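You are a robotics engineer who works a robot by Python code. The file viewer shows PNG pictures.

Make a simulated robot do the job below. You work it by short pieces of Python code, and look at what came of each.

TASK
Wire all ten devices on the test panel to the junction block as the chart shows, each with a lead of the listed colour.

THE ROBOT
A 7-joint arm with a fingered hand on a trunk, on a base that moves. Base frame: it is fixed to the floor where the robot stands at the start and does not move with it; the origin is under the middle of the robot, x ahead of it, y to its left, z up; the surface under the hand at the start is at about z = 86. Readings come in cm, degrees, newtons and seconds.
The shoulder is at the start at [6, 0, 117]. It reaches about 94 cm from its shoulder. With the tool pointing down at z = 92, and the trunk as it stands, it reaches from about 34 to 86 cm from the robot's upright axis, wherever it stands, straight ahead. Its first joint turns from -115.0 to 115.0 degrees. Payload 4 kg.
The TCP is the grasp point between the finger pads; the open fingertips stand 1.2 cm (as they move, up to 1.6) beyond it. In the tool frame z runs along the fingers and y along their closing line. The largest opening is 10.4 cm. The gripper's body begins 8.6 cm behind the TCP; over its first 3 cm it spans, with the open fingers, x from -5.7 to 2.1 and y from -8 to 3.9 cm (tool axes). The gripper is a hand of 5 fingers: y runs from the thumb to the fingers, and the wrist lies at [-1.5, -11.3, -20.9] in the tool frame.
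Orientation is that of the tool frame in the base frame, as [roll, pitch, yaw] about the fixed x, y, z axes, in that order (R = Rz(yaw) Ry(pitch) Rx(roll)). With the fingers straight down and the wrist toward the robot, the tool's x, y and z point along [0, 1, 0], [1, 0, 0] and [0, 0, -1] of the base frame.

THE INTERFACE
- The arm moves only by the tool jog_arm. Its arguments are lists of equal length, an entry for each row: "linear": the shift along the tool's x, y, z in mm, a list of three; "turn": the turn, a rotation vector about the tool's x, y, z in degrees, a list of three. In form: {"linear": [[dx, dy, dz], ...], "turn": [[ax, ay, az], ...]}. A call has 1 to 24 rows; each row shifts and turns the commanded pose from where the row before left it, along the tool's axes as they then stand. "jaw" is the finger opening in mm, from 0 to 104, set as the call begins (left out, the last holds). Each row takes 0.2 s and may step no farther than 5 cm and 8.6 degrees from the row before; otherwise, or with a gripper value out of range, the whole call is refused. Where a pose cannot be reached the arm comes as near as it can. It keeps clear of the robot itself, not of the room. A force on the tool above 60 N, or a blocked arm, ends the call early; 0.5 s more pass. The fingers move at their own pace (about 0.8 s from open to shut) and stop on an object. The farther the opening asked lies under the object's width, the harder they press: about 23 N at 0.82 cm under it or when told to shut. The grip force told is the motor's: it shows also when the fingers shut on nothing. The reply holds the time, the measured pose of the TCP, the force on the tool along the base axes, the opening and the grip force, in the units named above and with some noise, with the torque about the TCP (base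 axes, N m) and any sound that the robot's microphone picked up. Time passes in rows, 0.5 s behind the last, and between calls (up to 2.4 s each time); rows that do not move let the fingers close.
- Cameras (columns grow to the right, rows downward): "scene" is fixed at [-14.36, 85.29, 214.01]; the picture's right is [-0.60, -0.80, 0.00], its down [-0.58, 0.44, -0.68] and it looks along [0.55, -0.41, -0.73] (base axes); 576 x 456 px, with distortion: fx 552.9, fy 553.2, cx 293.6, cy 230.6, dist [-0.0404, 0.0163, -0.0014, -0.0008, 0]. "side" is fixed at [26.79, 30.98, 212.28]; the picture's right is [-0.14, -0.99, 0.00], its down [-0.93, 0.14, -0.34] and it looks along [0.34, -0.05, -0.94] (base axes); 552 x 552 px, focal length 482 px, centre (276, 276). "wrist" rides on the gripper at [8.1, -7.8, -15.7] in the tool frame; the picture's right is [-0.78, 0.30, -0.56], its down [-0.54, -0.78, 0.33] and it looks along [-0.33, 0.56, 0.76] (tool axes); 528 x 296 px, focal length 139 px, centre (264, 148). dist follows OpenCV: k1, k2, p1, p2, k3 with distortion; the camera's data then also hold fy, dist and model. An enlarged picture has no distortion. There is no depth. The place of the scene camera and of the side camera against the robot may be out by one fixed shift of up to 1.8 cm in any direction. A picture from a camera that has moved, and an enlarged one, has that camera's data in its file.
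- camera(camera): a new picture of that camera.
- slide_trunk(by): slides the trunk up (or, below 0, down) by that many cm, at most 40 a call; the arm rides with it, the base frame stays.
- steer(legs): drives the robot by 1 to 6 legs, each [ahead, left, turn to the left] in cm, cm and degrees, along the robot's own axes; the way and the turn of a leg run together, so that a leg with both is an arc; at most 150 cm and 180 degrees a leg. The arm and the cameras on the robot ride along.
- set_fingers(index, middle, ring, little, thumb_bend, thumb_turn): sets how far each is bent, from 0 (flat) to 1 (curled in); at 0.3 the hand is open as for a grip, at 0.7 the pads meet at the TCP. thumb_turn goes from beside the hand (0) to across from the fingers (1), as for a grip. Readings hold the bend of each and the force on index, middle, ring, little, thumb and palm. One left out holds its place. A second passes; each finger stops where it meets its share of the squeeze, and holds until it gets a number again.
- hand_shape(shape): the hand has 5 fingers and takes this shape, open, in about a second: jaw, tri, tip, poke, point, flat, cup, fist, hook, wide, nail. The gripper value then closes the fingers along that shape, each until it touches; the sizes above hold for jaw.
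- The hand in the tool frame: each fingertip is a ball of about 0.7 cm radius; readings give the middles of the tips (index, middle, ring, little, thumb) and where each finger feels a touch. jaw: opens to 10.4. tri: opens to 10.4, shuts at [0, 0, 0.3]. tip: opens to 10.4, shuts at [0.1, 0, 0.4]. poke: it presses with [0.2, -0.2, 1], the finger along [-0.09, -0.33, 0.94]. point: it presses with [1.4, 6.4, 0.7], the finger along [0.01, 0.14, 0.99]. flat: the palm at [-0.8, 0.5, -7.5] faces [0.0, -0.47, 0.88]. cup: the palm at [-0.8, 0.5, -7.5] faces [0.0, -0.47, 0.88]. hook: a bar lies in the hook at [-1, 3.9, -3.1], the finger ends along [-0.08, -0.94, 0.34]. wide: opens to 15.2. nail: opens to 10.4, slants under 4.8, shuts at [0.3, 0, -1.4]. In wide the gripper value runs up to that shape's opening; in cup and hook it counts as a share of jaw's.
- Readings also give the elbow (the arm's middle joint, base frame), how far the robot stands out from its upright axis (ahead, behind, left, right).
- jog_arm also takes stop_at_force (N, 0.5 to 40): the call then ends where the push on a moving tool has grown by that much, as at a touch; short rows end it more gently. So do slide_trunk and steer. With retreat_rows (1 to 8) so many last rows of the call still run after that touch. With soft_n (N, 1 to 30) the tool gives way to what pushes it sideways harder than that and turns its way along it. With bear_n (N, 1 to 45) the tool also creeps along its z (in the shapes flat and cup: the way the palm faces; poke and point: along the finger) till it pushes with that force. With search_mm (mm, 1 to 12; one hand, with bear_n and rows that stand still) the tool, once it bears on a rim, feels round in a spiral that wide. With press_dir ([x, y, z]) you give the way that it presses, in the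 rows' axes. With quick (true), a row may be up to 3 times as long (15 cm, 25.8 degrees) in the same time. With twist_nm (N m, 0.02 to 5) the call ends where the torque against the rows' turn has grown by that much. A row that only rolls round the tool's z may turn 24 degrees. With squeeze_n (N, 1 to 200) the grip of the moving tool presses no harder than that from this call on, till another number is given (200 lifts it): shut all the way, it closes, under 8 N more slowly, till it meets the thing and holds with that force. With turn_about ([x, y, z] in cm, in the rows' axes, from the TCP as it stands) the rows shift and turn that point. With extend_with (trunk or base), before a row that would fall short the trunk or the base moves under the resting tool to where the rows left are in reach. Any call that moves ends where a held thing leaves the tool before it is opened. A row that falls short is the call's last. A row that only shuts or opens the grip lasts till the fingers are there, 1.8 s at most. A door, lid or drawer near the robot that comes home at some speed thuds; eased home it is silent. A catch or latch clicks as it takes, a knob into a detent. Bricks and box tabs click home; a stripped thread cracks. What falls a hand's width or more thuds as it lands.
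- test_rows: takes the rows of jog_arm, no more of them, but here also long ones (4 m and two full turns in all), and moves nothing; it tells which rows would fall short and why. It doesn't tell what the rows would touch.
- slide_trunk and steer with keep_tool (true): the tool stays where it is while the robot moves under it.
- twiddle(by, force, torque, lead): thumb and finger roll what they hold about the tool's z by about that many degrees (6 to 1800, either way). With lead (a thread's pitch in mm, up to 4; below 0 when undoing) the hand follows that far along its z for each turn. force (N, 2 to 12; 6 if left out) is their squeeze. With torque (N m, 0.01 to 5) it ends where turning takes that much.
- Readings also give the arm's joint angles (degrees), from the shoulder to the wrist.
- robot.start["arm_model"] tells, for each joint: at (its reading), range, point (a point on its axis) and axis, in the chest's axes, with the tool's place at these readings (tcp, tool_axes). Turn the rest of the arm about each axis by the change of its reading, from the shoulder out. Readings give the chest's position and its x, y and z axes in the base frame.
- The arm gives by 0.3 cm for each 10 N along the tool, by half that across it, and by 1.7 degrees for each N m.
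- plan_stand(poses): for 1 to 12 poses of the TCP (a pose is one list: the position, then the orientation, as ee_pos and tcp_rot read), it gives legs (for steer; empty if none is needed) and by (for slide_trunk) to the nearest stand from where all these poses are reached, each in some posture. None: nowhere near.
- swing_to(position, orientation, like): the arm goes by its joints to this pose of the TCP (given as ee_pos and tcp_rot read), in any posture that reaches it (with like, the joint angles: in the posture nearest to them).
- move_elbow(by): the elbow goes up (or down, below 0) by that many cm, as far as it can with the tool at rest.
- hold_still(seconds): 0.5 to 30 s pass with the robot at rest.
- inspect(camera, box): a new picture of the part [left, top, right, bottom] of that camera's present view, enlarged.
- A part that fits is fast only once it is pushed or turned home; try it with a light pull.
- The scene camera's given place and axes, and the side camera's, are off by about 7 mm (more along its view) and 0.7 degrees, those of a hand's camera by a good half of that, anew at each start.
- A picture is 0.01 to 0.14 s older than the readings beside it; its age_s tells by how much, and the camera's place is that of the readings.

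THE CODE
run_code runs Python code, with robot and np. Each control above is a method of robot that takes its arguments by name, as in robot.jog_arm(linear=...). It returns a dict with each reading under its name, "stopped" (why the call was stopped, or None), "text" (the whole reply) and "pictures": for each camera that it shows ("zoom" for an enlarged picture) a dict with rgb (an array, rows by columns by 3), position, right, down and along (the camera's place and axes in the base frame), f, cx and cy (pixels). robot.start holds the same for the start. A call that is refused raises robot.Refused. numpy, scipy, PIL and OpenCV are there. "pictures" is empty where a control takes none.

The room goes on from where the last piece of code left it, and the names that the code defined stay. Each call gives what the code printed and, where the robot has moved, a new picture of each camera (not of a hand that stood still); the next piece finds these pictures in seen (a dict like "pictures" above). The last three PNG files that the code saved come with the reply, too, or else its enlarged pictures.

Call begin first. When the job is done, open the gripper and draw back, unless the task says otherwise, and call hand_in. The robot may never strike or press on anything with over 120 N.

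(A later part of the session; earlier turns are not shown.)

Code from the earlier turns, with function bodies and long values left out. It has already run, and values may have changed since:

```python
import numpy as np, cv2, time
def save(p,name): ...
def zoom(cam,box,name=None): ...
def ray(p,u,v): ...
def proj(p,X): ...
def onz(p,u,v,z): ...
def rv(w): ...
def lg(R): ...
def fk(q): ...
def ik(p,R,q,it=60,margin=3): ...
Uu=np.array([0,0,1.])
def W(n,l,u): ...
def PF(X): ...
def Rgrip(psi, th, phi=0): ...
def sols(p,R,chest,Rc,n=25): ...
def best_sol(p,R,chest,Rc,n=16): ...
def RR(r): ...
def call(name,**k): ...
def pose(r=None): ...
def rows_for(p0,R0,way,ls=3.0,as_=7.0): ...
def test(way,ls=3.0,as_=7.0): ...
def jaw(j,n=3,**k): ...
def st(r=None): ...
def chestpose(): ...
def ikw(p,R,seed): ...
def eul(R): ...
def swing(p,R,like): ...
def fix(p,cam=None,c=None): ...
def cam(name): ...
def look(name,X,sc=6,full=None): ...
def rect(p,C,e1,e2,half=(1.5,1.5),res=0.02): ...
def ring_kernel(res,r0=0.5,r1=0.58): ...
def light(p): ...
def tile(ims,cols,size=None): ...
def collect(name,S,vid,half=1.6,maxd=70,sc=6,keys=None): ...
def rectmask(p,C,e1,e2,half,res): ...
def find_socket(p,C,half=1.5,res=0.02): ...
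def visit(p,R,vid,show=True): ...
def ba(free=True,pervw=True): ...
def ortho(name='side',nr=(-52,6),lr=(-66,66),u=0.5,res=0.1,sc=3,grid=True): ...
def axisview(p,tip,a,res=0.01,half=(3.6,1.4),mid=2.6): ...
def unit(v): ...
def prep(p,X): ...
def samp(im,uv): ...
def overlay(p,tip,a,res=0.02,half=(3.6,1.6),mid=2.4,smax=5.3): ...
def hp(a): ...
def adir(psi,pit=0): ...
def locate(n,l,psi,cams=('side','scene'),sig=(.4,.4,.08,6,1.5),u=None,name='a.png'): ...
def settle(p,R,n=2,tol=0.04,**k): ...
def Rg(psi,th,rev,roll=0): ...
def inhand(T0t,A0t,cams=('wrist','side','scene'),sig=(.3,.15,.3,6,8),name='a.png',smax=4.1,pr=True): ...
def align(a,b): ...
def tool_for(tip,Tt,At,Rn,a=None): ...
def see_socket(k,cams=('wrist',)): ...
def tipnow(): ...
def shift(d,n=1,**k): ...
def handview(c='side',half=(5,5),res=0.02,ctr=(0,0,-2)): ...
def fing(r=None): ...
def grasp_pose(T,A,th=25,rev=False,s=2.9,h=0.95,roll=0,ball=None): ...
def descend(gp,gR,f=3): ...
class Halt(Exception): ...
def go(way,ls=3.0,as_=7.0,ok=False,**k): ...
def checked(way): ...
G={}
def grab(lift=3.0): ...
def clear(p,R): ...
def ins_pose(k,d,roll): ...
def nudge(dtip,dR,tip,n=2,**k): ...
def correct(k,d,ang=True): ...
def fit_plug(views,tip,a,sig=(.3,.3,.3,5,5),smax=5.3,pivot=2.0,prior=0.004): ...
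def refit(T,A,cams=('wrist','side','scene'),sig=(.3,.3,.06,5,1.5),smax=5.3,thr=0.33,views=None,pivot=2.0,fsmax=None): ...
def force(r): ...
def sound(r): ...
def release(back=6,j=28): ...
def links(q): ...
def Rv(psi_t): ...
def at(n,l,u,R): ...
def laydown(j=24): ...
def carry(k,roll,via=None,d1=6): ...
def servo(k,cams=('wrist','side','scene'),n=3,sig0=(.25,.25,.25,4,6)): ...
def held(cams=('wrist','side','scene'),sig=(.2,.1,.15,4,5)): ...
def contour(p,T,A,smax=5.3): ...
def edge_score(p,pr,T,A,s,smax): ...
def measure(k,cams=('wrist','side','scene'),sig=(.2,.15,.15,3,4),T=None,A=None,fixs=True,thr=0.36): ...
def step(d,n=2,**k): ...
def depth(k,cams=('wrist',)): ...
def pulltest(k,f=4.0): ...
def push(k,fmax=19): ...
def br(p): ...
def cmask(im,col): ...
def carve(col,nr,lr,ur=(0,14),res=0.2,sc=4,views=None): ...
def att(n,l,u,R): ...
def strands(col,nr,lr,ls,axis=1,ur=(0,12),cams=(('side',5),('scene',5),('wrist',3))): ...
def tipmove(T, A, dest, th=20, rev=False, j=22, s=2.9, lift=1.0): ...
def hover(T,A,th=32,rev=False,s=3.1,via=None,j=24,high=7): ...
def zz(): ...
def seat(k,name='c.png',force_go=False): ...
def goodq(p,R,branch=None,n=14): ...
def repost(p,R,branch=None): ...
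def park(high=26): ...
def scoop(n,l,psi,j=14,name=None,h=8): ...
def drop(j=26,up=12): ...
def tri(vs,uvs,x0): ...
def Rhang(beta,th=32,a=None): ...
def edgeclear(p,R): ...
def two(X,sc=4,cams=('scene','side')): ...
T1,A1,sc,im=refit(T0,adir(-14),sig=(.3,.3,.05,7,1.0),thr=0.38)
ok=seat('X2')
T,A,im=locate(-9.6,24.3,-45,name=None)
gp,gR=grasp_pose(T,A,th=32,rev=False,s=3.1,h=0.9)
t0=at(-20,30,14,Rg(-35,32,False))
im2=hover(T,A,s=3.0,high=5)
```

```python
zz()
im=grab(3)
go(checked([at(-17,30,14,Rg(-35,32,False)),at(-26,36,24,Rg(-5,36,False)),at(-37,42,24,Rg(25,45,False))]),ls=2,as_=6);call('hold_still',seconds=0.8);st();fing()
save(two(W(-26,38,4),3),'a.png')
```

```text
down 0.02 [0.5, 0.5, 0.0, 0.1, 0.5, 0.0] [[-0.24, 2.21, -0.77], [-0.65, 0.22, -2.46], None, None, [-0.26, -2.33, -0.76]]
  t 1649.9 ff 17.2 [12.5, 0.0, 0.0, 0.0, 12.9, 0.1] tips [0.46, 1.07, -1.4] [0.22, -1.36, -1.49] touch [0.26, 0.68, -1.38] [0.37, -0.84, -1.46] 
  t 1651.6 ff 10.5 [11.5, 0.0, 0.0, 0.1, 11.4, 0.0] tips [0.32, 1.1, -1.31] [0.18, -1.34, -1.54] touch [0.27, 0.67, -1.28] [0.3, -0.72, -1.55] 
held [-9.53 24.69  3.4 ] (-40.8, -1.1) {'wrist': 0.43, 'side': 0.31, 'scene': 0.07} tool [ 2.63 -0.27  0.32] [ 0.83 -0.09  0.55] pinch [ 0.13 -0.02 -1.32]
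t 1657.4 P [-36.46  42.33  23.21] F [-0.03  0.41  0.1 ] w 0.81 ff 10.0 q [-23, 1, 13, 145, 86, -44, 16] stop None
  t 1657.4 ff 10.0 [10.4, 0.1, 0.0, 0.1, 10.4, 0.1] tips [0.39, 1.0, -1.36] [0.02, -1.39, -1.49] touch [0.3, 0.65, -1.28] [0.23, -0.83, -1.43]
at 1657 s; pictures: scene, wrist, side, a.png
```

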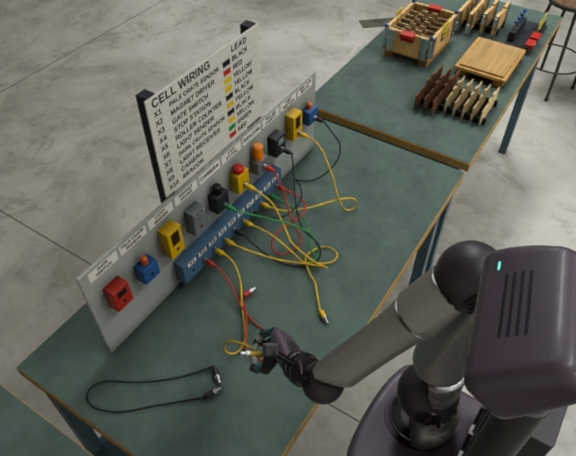

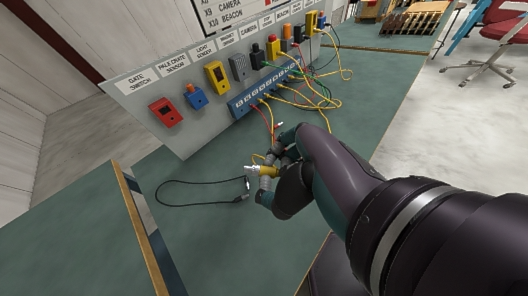

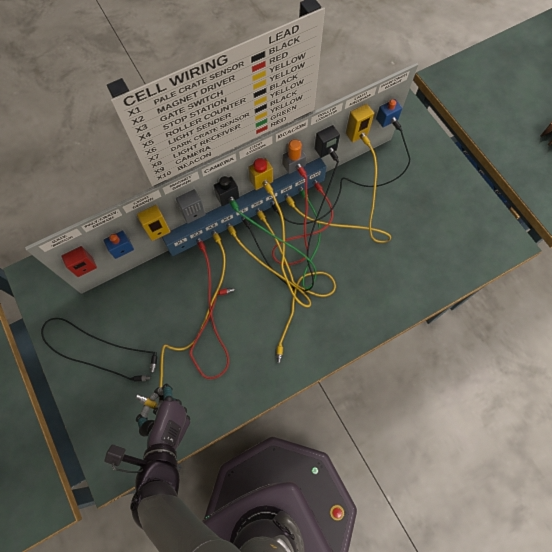

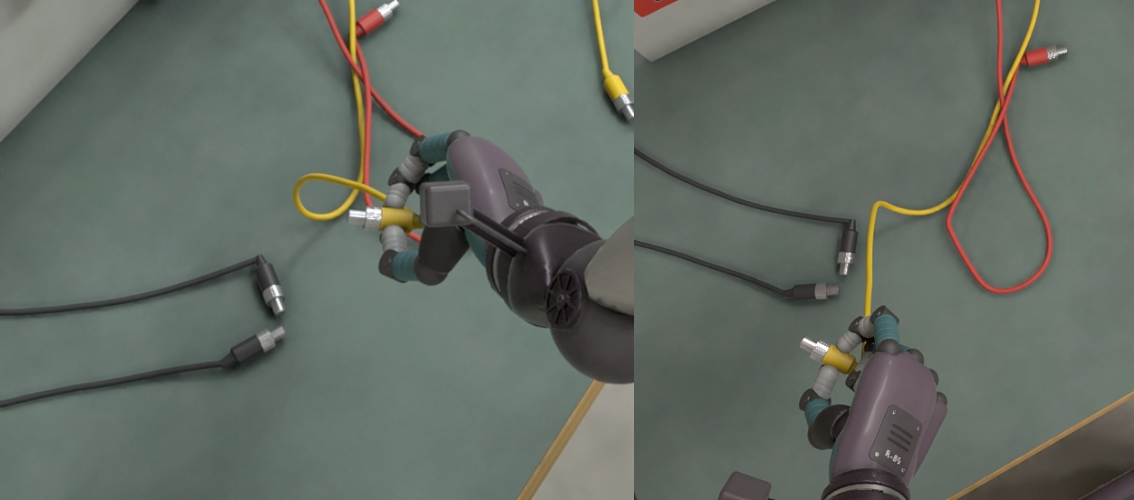

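```python
zz()
go(checked([at(-41,50,16,Rg(55,42,False)),at(-41,55,7,Rg(80,36,False)),at(-39.5,53.5,2.2,Rg(85,32,False))]),ls=1.5,as_=5,stop_at_force=None) if False else go(checked([at(-41,50,16,Rg(55,42,False)),at(-41,55,7,Rg(80,36,False)),at(-39.5,53.5,2.2,Rg(85,32,False))]),ls=1.5,as_=5)
st();fing()
laydown(24)
go(checked([(pose()[0]+12*Uu,pose()[1])]))
park()
save(ortho(nr=(-52,6),lr=(-10,72),res=0.07),'z.png')
```

```text
t 1661.9 P [-39.2   54.14   0.7 ] F [ 0.52 -0.31  0.6 ] w 0.81 ff 10.3 q [-18, 53, 6, 137, -5, -57, 39] stop None
  t 1661.9 ff 10.3 [10.5, 0.1, 0.0, 0.0, 10.6, 0.0] tips [0.39, 1.0, -1.36] [0.25, -1.37, -1.52] touch [0.24, 0.66, -1.41] [0.31, -0.8, -1.5] 
t 1664.0 P [-39.23  54.07  -0.56] F [ 0.15 -0.16  1.4 ] w 0.73 ff 12.4 q [-18, 56, 6, 136, -5, -59, 38] stop stopped in row 7: the force on the tool changed by as much as was asked; the commanded pose now lies on the row's line, as far along as the tool got
t 1674.3 P [-51.84 -11.76  26.02] F [ 0.31 -0.87 -0.3 ] w 2.37 ff 0.1 q [78, 16, 4, 107, 36, 25, -29] stop None
at 1674 s; pictures: scene, wrist, side, z.png
```

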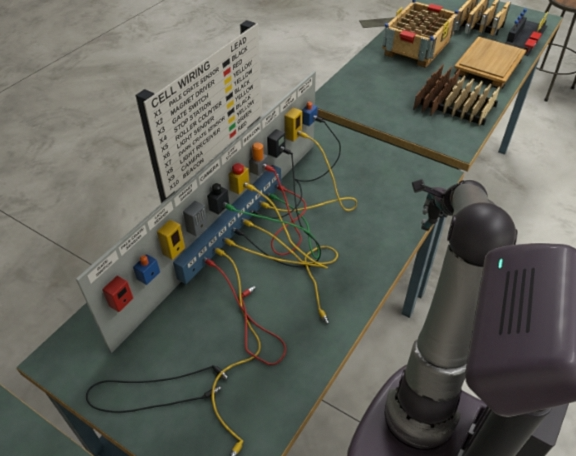

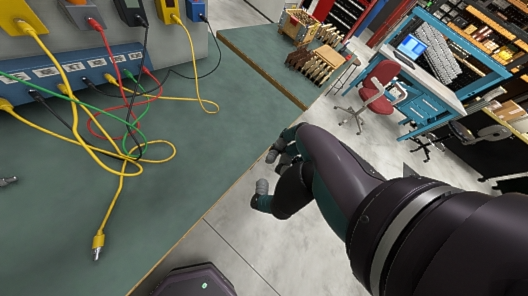

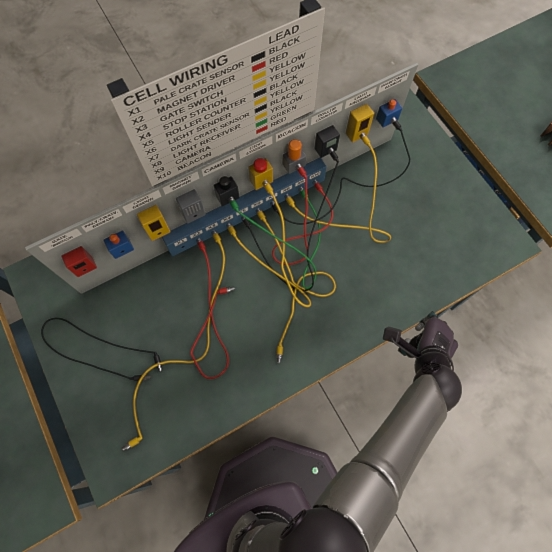

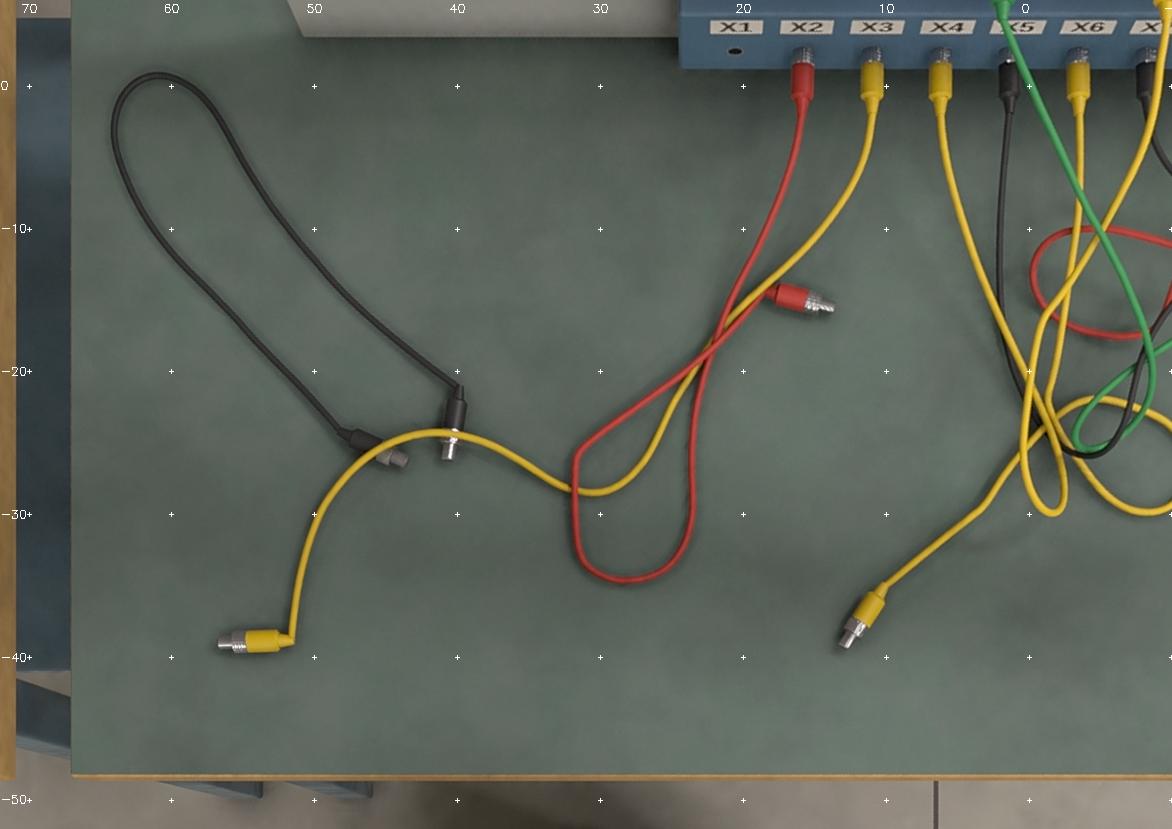

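```python
zz()
call('steer',legs=[[0,8,0]]);st();print(PF(chestpose()[0]))
img=ortho(nr=(-30,-4),lr=(34,62),res=0.03);save(img,'z.png')
try: strands('black',(-20,-10),(40,54),[-13,-15,-17],axis=0,ur=(0,2),cams=(('side',5),('scene',5)))
except Exception as e: print(e)
for w in [at(-15.5,47,1,Rgrip(48,0)),at(-12,44,11,Rgrip(60,0)),at(-12,40,11,Rgrip(75,0)),at(-17,41,1,Rgrip(75,0))]:
    print(np.round(goodq(*w,-1)),clear(*w))
```

```text
t 1675.7 P [-51.72  -3.92  25.99] F [-0.41  0.05 -0.1 ] w 2.37 ff 0.1 q [78, 16, 4, 107, 36, 25, -29] stop None
[-77.75  41.95  31.  ]
black -13 [([-13.0, 49.4, 0.3], 42)]
black -15 [([-15.0, 47.4, 0.3], 46)]
black -17 [([-17.0, 45.3, 0.4], 104)]
[-39.  64. -35.  91. -12.  15.  79.] (0.2, 11.4)
[-32.  52. -35.  90.   7.  16.  38.] (10.2, 7.7)
[-12.  46. -17.  92.   8.   8.  10.] (10.2, 7.7)
[-11.  54. -12. 101.  18. -10.   2.] (0.2, 12.2)
at 1676 s; pictures: scene, wrist, side, z.png
```

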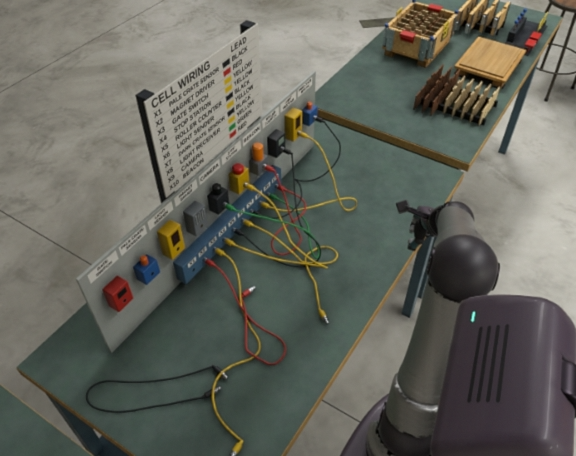

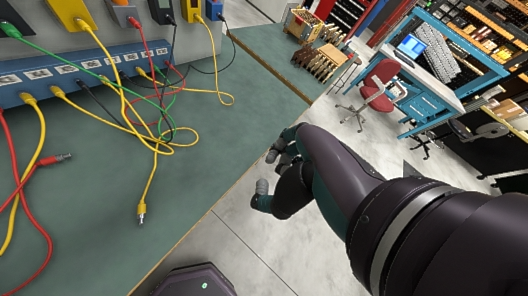

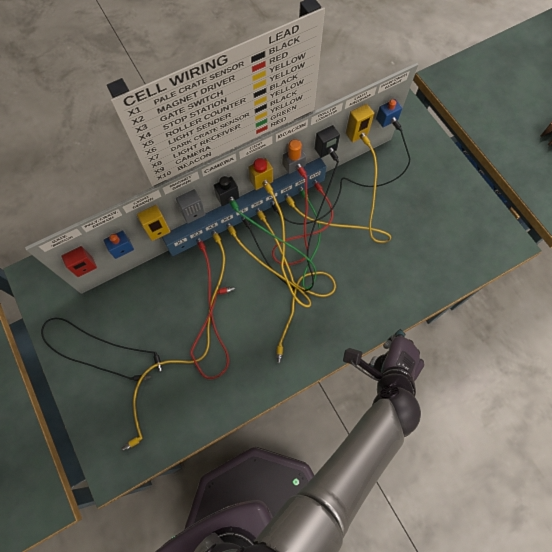

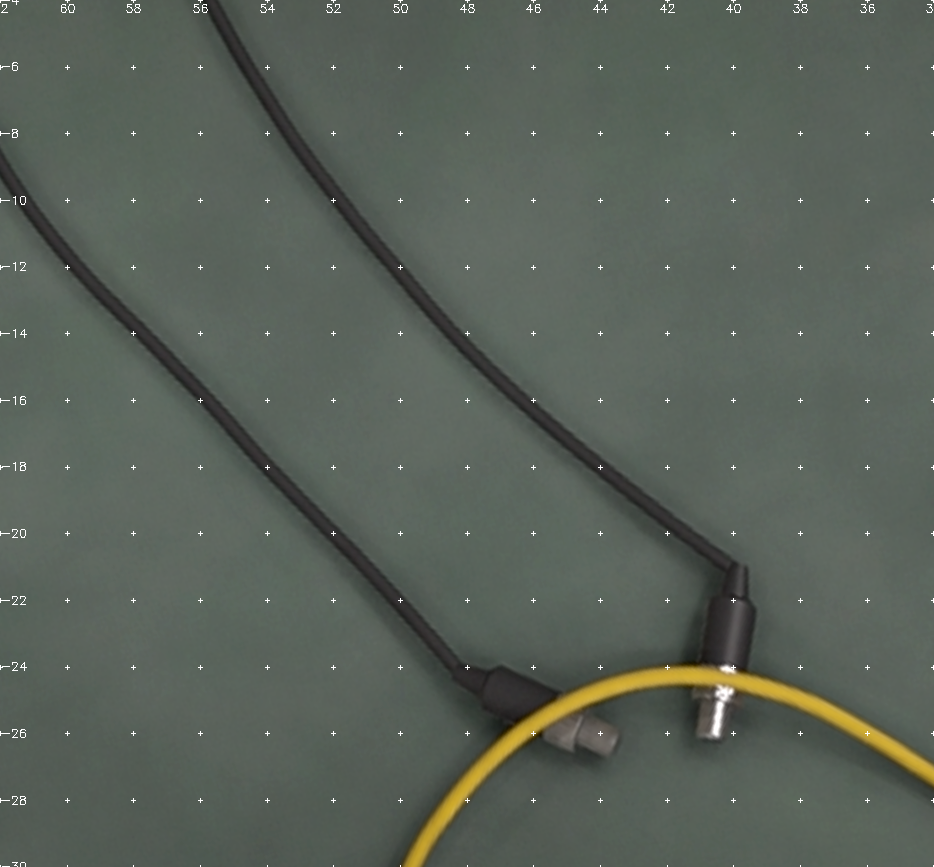

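```python
zz()
t0=at(-20,45,14,Rg(35,25,False));repost(t0[0],t0[1],-1)
im=scoop(-17.0,45.15,47)
go(checked([at(-12,44,3,Rgrip(55,0)),at(-10,42,10,Rgrip(68,0))]),ls=1.0,as_=4);call('hold_still',seconds=1.5);st()
save(im,'a.png');save(two(W(-13,37,4),4,('scene','side','wrist')),'b.png')
```

```text
t 1680.0 P [-19.66  45.27  12.64] F [-0.9   0.45  1.  ] w 2.37 ff 0.1 q [-9, 33, 2, 115, 78, -26, -12] stop None
t 1686.7 P [-17.04  44.96  -0.64] F [-0.19  0.07  2.2 ] w 1.38 ff 0.0 q [-10, 56, 3, 95, 98, -32, -52] stop stopped in row 9: the force on the tool changed by as much as was asked; the commanded pose now lies on the row's line, as far along as the tool got
  t 1689.3 ff 9.4 [1.2, 0.0, 0.0, 0.1, 1.4, 0.0] tips [0.46, 0.2, -1.49] [0.28, -1.24, -1.49] touch [0.64, 0.64, -0.75] [-0.13, -0.71, -0.7] 
  t 1690.4 ff 10.1 [0.0, 0.0, 0.0, 0.0, 0.0, 0.1] tips [0.46, 0.31, -1.42] [0.28, -1.24, -1.49] touch None None 
t 1695.2 P [-9.97 41.6   8.76] F [ 0.14  0.25 -0.22] w 0.0 ff 9.8 q [7, 49, 16, 88, 107, -25, -96] stop None
at 1696 s; pictures: scene, wrist, side, a.png
```

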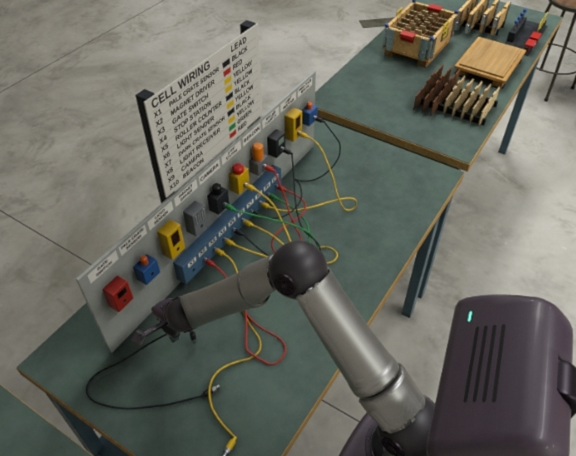

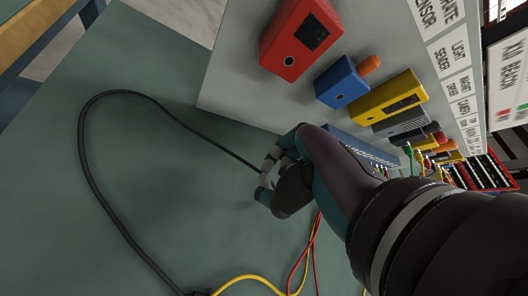

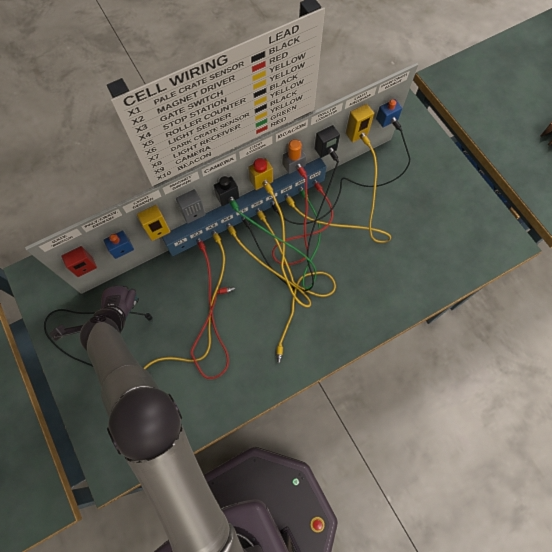

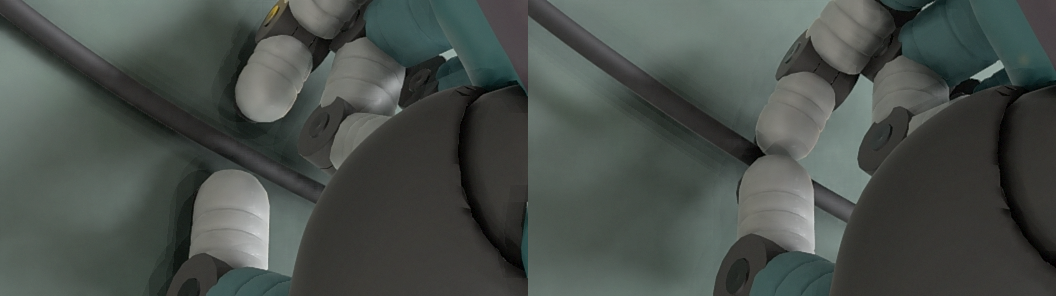

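```python
zz()
Rr=Rgrip(68,0)
go(checked([at(-9,40,10,Rr)]),ls=1.0);call('hold_still',seconds=1)
im1=two(W(-12,35,4),6)
go(checked([at(-9,40,7.3,Rr),at(-11,40.6,5.3,Rr),at(-13,41.2,3.2,Rr),at(-14,41.5,2.0,Rr)]),ls=0.5);st()
im2=two(W(-12,35,4),6)
drop()
park()
save(np.vstack([im1,im2]),'a.png')
save(ortho(nr=(-52,10),lr=(-10,72),res=0.07),'z.png')
```

```text
t 1702.9 P [-13.94  41.31   0.61] F [ 0.52 -0.31  0.1 ] w 0.0 ff 10.0 q [-2, 54, 2, 95, 76, -16, -57] stop None
t 1715.5 P [-51.49  -3.93  26.02] F [-0.54 -0.01 -0.2 ] w 2.66 ff 0.0 q [74, 16, -1, 107, 38, 25, -30] stop None
at 1716 s; pictures: scene, wrist, side, a.png, z.png
```

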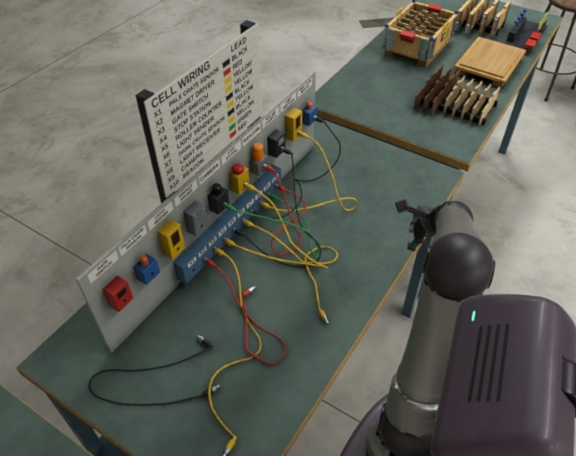

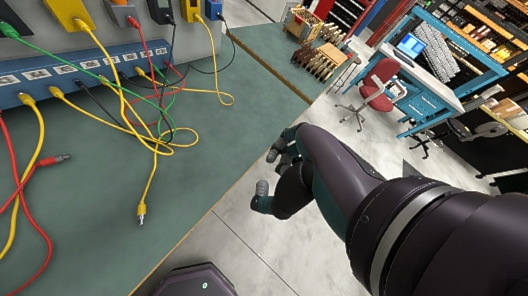

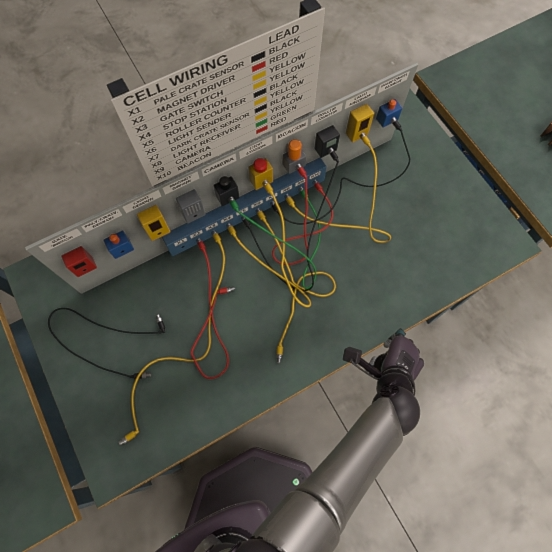

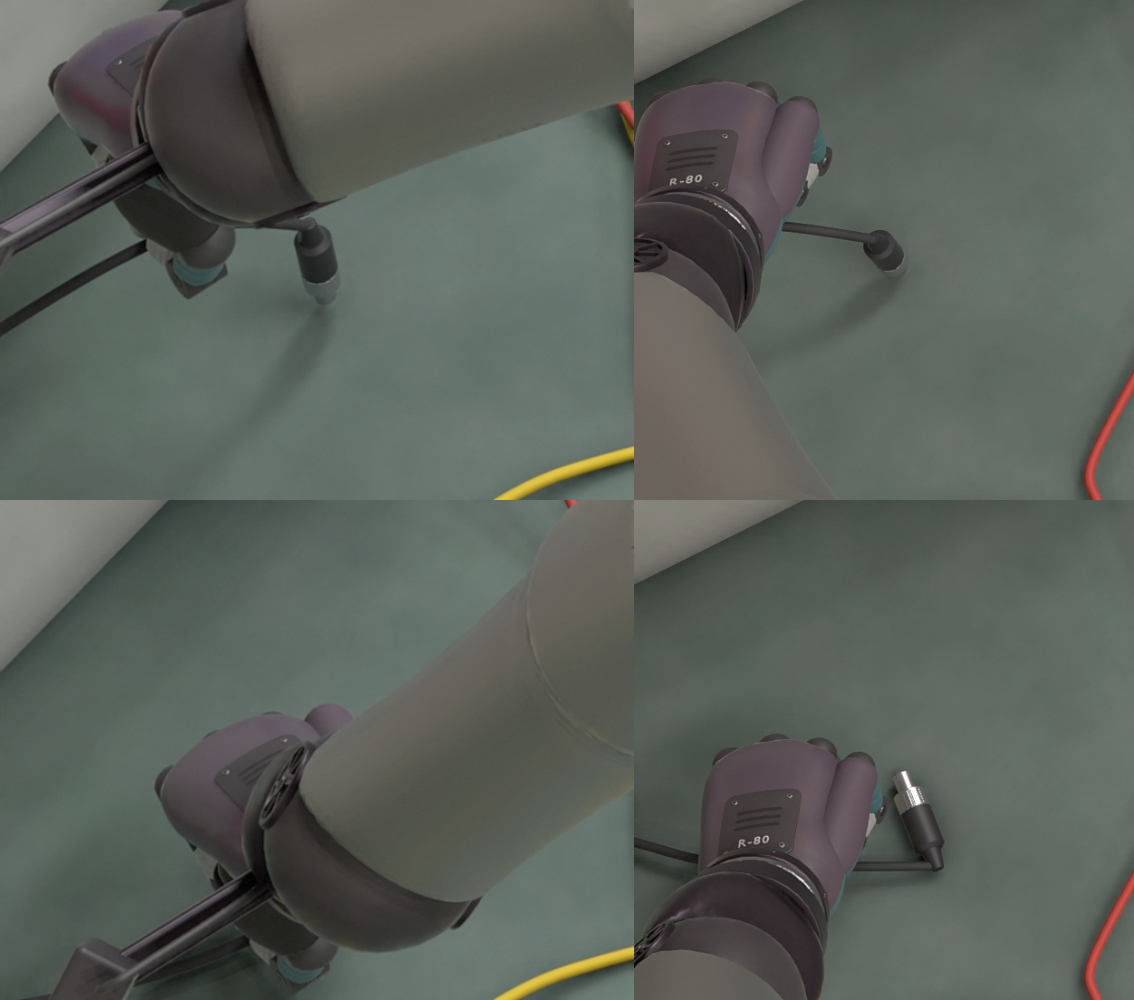

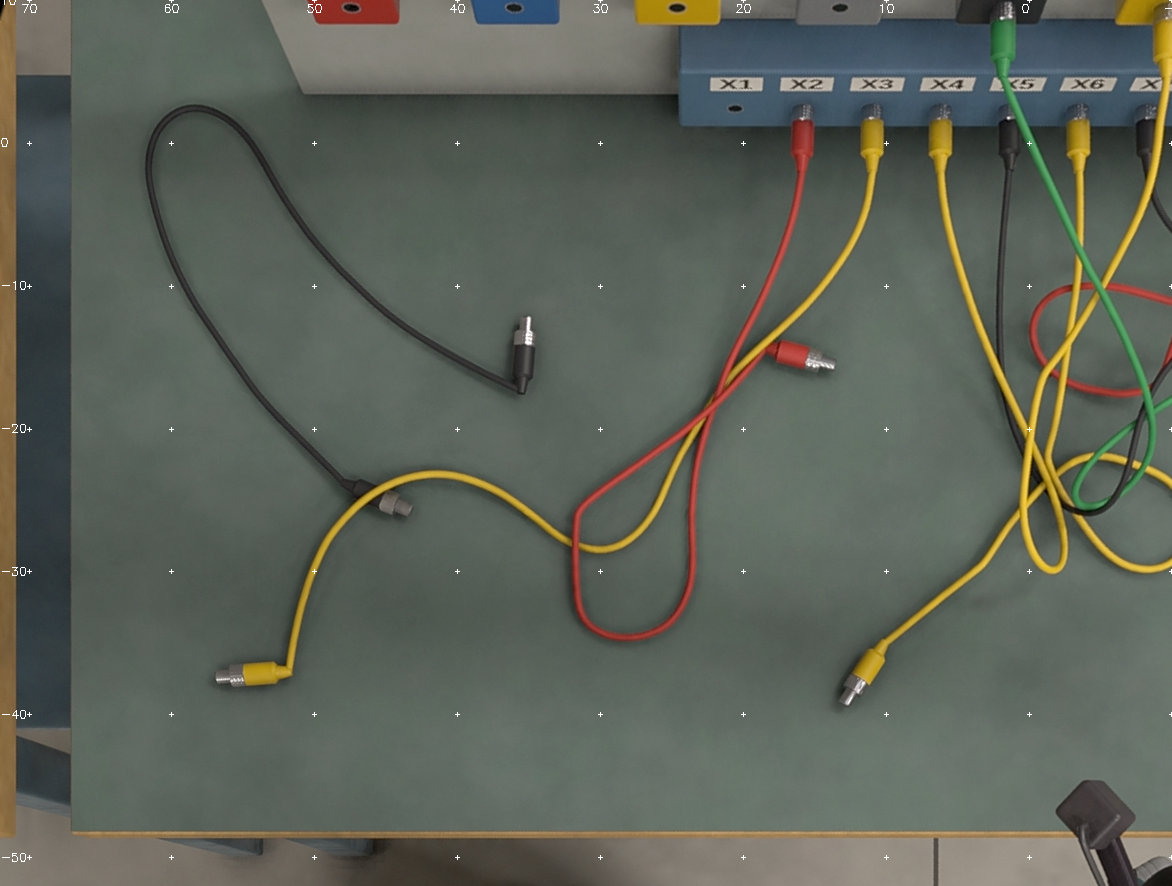

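```python
zz()
T,A,im=locate(-12.1,35.0,-6,name=None)
t0=at(-20,35,14,Rg(-10,32,False));repost(t0[0],t0[1],-1)
im2=hover(T,A,s=3.0,j=24,high=6)
C=G['T']-3.0*G['A'];A2=adir(hp(G['A'])[0]-10);G['T'],G['A']=C+3.0*A2,A2
save(im2,'a.png')
im=grab(3)
im=held(sig=(.2,.2,.2,6,5))
save(np.vstack([im2,im]),'a.png')
```

```text
plug [-12.38  35.16   0.68] (-3.9, -0.6) [0.43, 0.47]
t 1719.7 P [-19.4   34.89  12.73] F [ 0.15 -1.56 -0.2 ] w 2.66 ff 0.1 q [-2, 39, 9, 106, 103, -52, -1] stop None
t 1721.9 P [-14.8   35.39   1.69] F [-0.15  0.23  0.15] w 2.42 ff 0.1 q [-5, 58, 4, 95, 91, -45, 8] stop None
plug [-12.39  35.11   0.66] (-7.9, 0.5) {'wrist': 0.33, 'side': 0.32, 'scene': 0.09} moved [-0.01 -0.05 -0.03]
down 0.11 [0.0, 0.1, 0.1, 0.0, 0.1, 0.0] None
  t 1727.3 ff 23.4 [21.9, 0.1, 0.0, 0.0, 22.1, 0.0] tips [0.36, 0.91, -1.44] [0.29, -1.44, -1.51] touch [0.27, 0.62, -1.41] [0.42, -0.86, -1.34] 
  t 1728.7 ff 23.1 [22.3, 0.0, 0.0, 0.0, 22.7, 0.0] tips [0.28, 0.99, -1.41] [0.29, -1.44, -1.51] touch [0.35, 0.64, -1.44] [0.41, -0.92, -1.5] 
held [-12.33  35.17   3.73] (-6.7, 2.0) {'wrist': 0.4, 'side': 0.38, 'scene': 0.18} tool [ 2.77 -0.55  0.11] [ 0.86 -0.12  0.49] pinch [ 0.18 -0.18 -1.37]
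held [-12.33  35.18   3.72] (-6.7, 1.8) {'wrist': 0.39, 'side': 0.37, 'scene': 0.18} tool [ 2.76 -0.56  0.11] [ 0.86 -0.12  0.5 ] pinch [ 0.18 -0.19 -1.38]
at 1729 s; pictures: scene, wrist, side, a.png
```

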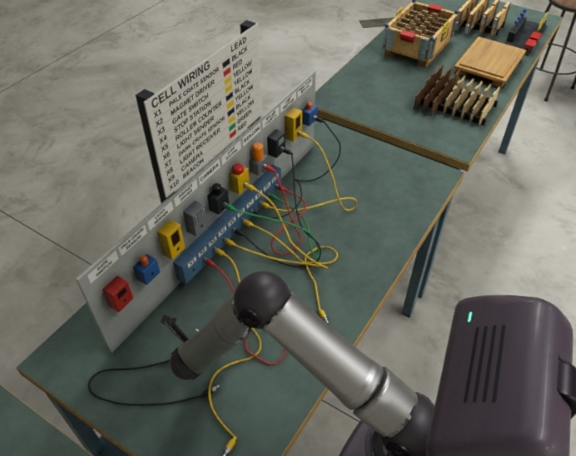

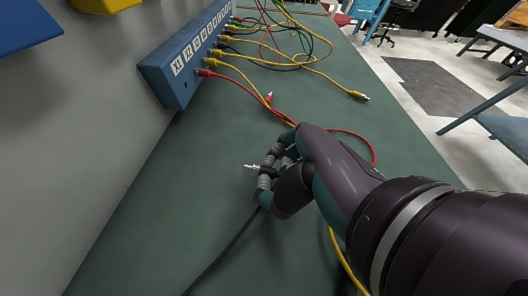

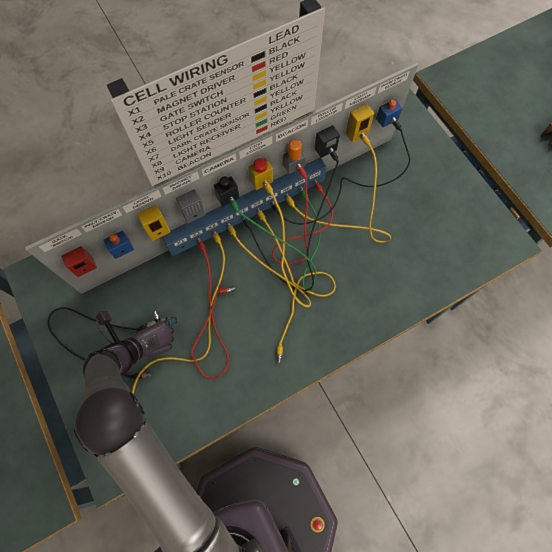

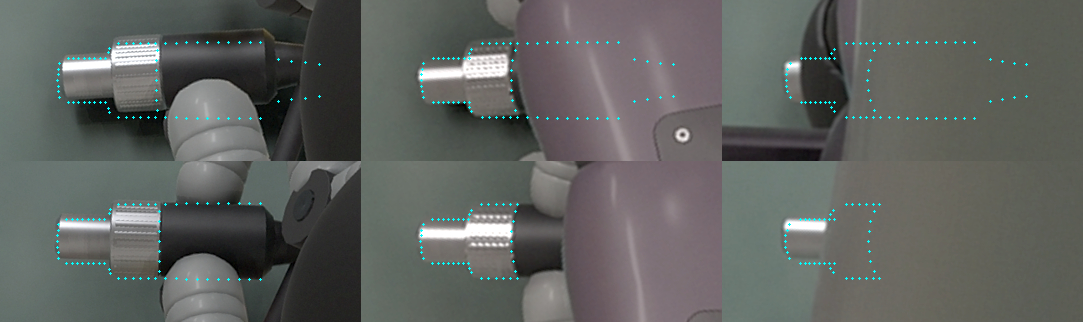

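```python
zz()
carry('X1',-40,via=[at(-22,28,8,Rg(-10,32,False)),at(-22,21,8,Rg(-5,32,False)),at(-12,21.5,7.5,Rg(0,32,False,-15))],d1=4)
im=servo('X1',n=2,sig0=(.3,.25,.4,4,9))
save(im,'b.png')
```

```text
clear at seat (2.6, 0.4)
t 1734.4 P [-4.12 19.73  5.  ] F [-0.15  0.13  0.13] w 0.66 ff 23.3 q [-4, 81, -9, 59, 87, -68, -12] stop None
  t 1734.4 ff 23.3 [22.2, 0.1, 0.0, 0.1, 22.4, 0.0] tips [0.28, 0.99, -1.41] [0.32, -1.28, -1.55] touch [0.28, 0.57, -1.38] [0.44, -0.85, -1.32] 
elbow [-37.07  44.17  36.57]
meas X1 [-1.49  0.03  0.4 ] (-0.3, 3.4) {'wrist': 0.53, 'side': 0.7, 'scene': 0.58} {'wrist': 0.04, 'side': 0.0, 'scene': 0.01} tool [ 2.93 -0.45  0.09] [ 0.88 -0.08  0.46]
meas X1 [-0.72 -0.08  0.07] (0.6, 0.5) {'wrist': 0.52, 'side': 0.59, 'scene': 0.32} {'wrist': 0.1, 'side': 0.0, 'scene': 0.01} tool [ 2.82 -0.42  0.01] [ 0.89 -0.09  0.45]
meas X1 [-0.66 -0.02 -0.06] (0.5, 0.4) {'wrist': 0.53, 'side': 0.59, 'scene': 0.33} {'wrist': 0.09, 'side': 0.0, 'scene': 0.01} tool [ 2.88 -0.44  0.04] [ 0.89 -0.08  0.45]
at 1737 s; pictures: scene, wrist, side, b.png
```

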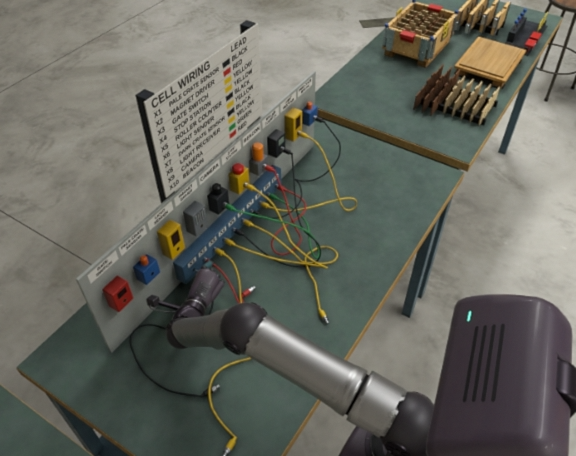

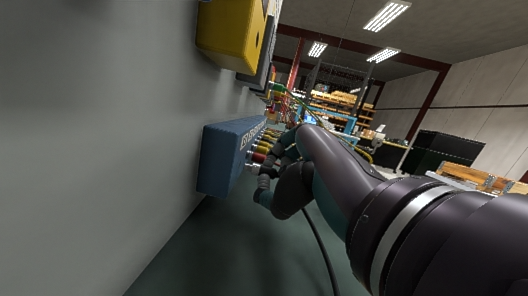

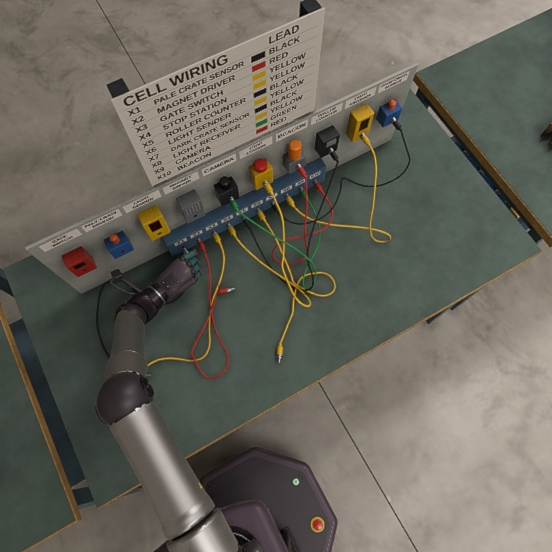

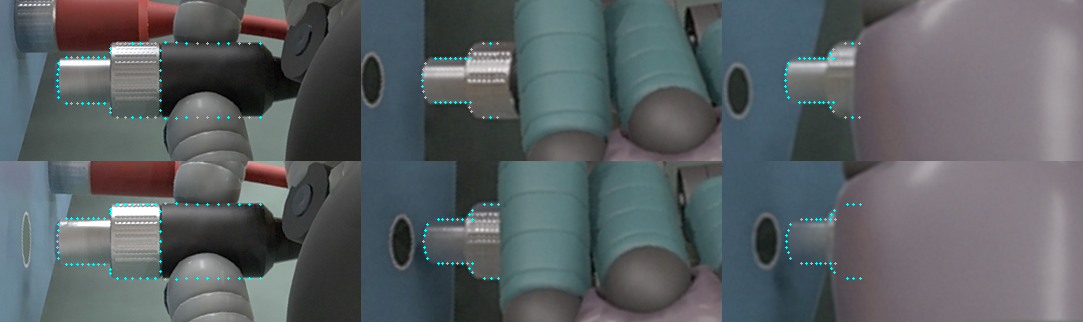

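```python
zz()
ok=seat('X1')
if ok:
    go(checked([(W(-18,26,24),Rg(0,32,False))]))
    park()
    save(ortho(nr=(-52,10),lr=(-10,72),res=0.07),'z.png')
```

```text
clear (2.5, 0.6) cam [-0.56 38.18 13.43]
push -0.15:-0.3 0.10:0.3 0.35:2.7 0.60:5.0 0.85:7.6 1.10:10.5 1.35:13.6 1.53:10.9 1.71:14.8 1.89:17.3 2.07:18.9 2.25:20.2 lat [2.25 0.2 ]
  t 1745.8 ff 23.1 [26.1, 0.1, 0.1, 0.0, 27.6, 0.0] tips [0.28, 0.99, -1.41] [-0.15, -1.27, -1.57] touch [0.32, 0.64, -1.24] [0.04, -0.79, -1.39] 
pull -0.50:-12.2 -0.50:-0.0 -0.21:5.8
t 1756.0 P [-7.29 22.49  9.7 ] F [-0.78  0.19  0.7 ] w 2.82 ff 0.0 q [-8, 70, -9, 73, 88, -68, -13] stop None
SEATED X1
t 1761.8 P [-51.63  -4.1   25.97] F [ 0.16 -0.7   0.6 ] w 2.82 ff 0.0 q [74, 16, 0, 107, 39, 25, -31] stop None
at 1762 s; pictures: scene, wrist, side, c.png, z.png
```

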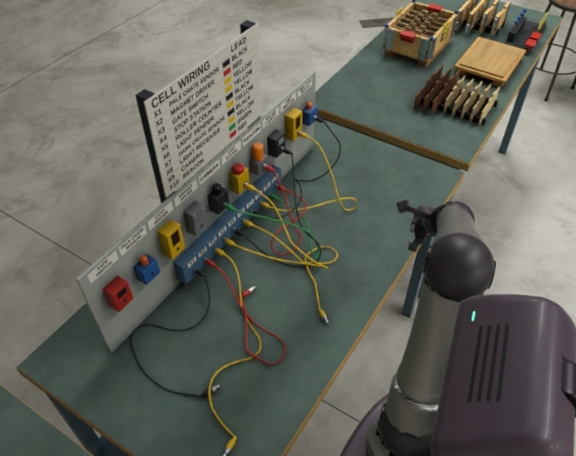

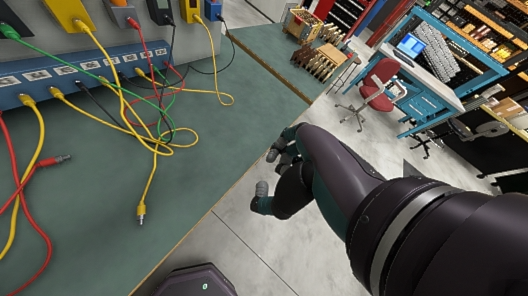

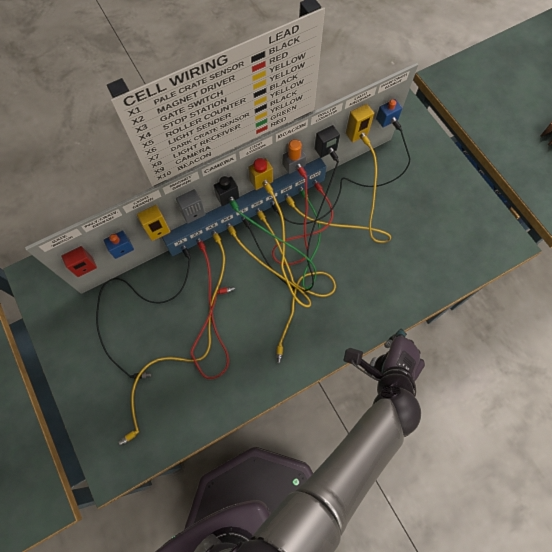

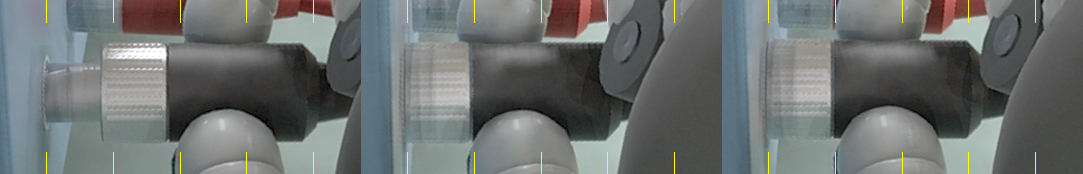

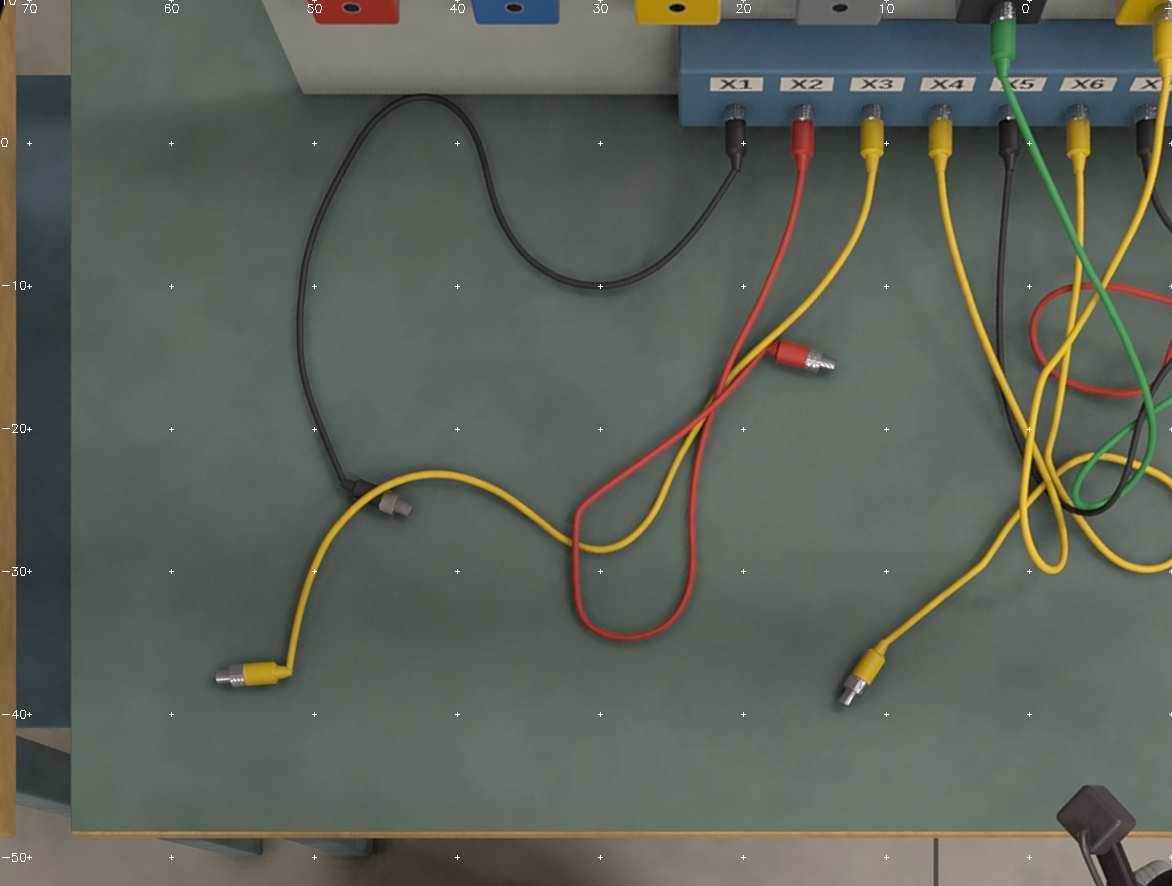

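```python
zz()
call('steer',legs=[[0,4,0]]);st();print(PF(chestpose()[0]))
save(two(W(-20,23,1),5),'a.png')
strands('red',(-28,-18),(25,33),[26,27.5,29,30.5],axis=1,ur=(0,4),cams=(('side',5),('scene',5)))
for w in [at(-24,29.2,1,Rgrip(-52,0)),at(-22,25,19,Rgrip(-55,12)),at(-24,22,19,Rgrip(-80,15)),at(-26,29,1,Rgrip(-80,5))]:
    print(np.round(goodq(*w,-1)),clear(*w))
```

```text
t 1763.1 P [-51.6    0.01  26.14] F [0.07 0.19 0.  ] w 2.82 ff 0.0 q [74, 16, 0, 107, 39, 25, -31] stop None
[-77.68  46.01  31.11]
red 26 [([-21.8, 26.0, 1.5], 135)]
red 27.5 [([-22.8, 27.5, 1.3], 117)]
red 29 [([-23.9, 29.0, 1.4], 132)]
red 30.5 [([-24.9, 30.5, 1.2], 109)]
[ 22.  68.  25.  70. 131. -82. -21.] (0.2, 10.1)
[ 19.  49.  17.  71. 136. -89. -24.] (18.1, 13.3)
[ 19.  53.   9.  62. 148. -97. -12.] (18.1, 11.3)
[ 25.  70.  26.  67. 141. -87.   0.] (0.2, 9.5)
at 1763 s; pictures: scene, wrist, side, a.png
```

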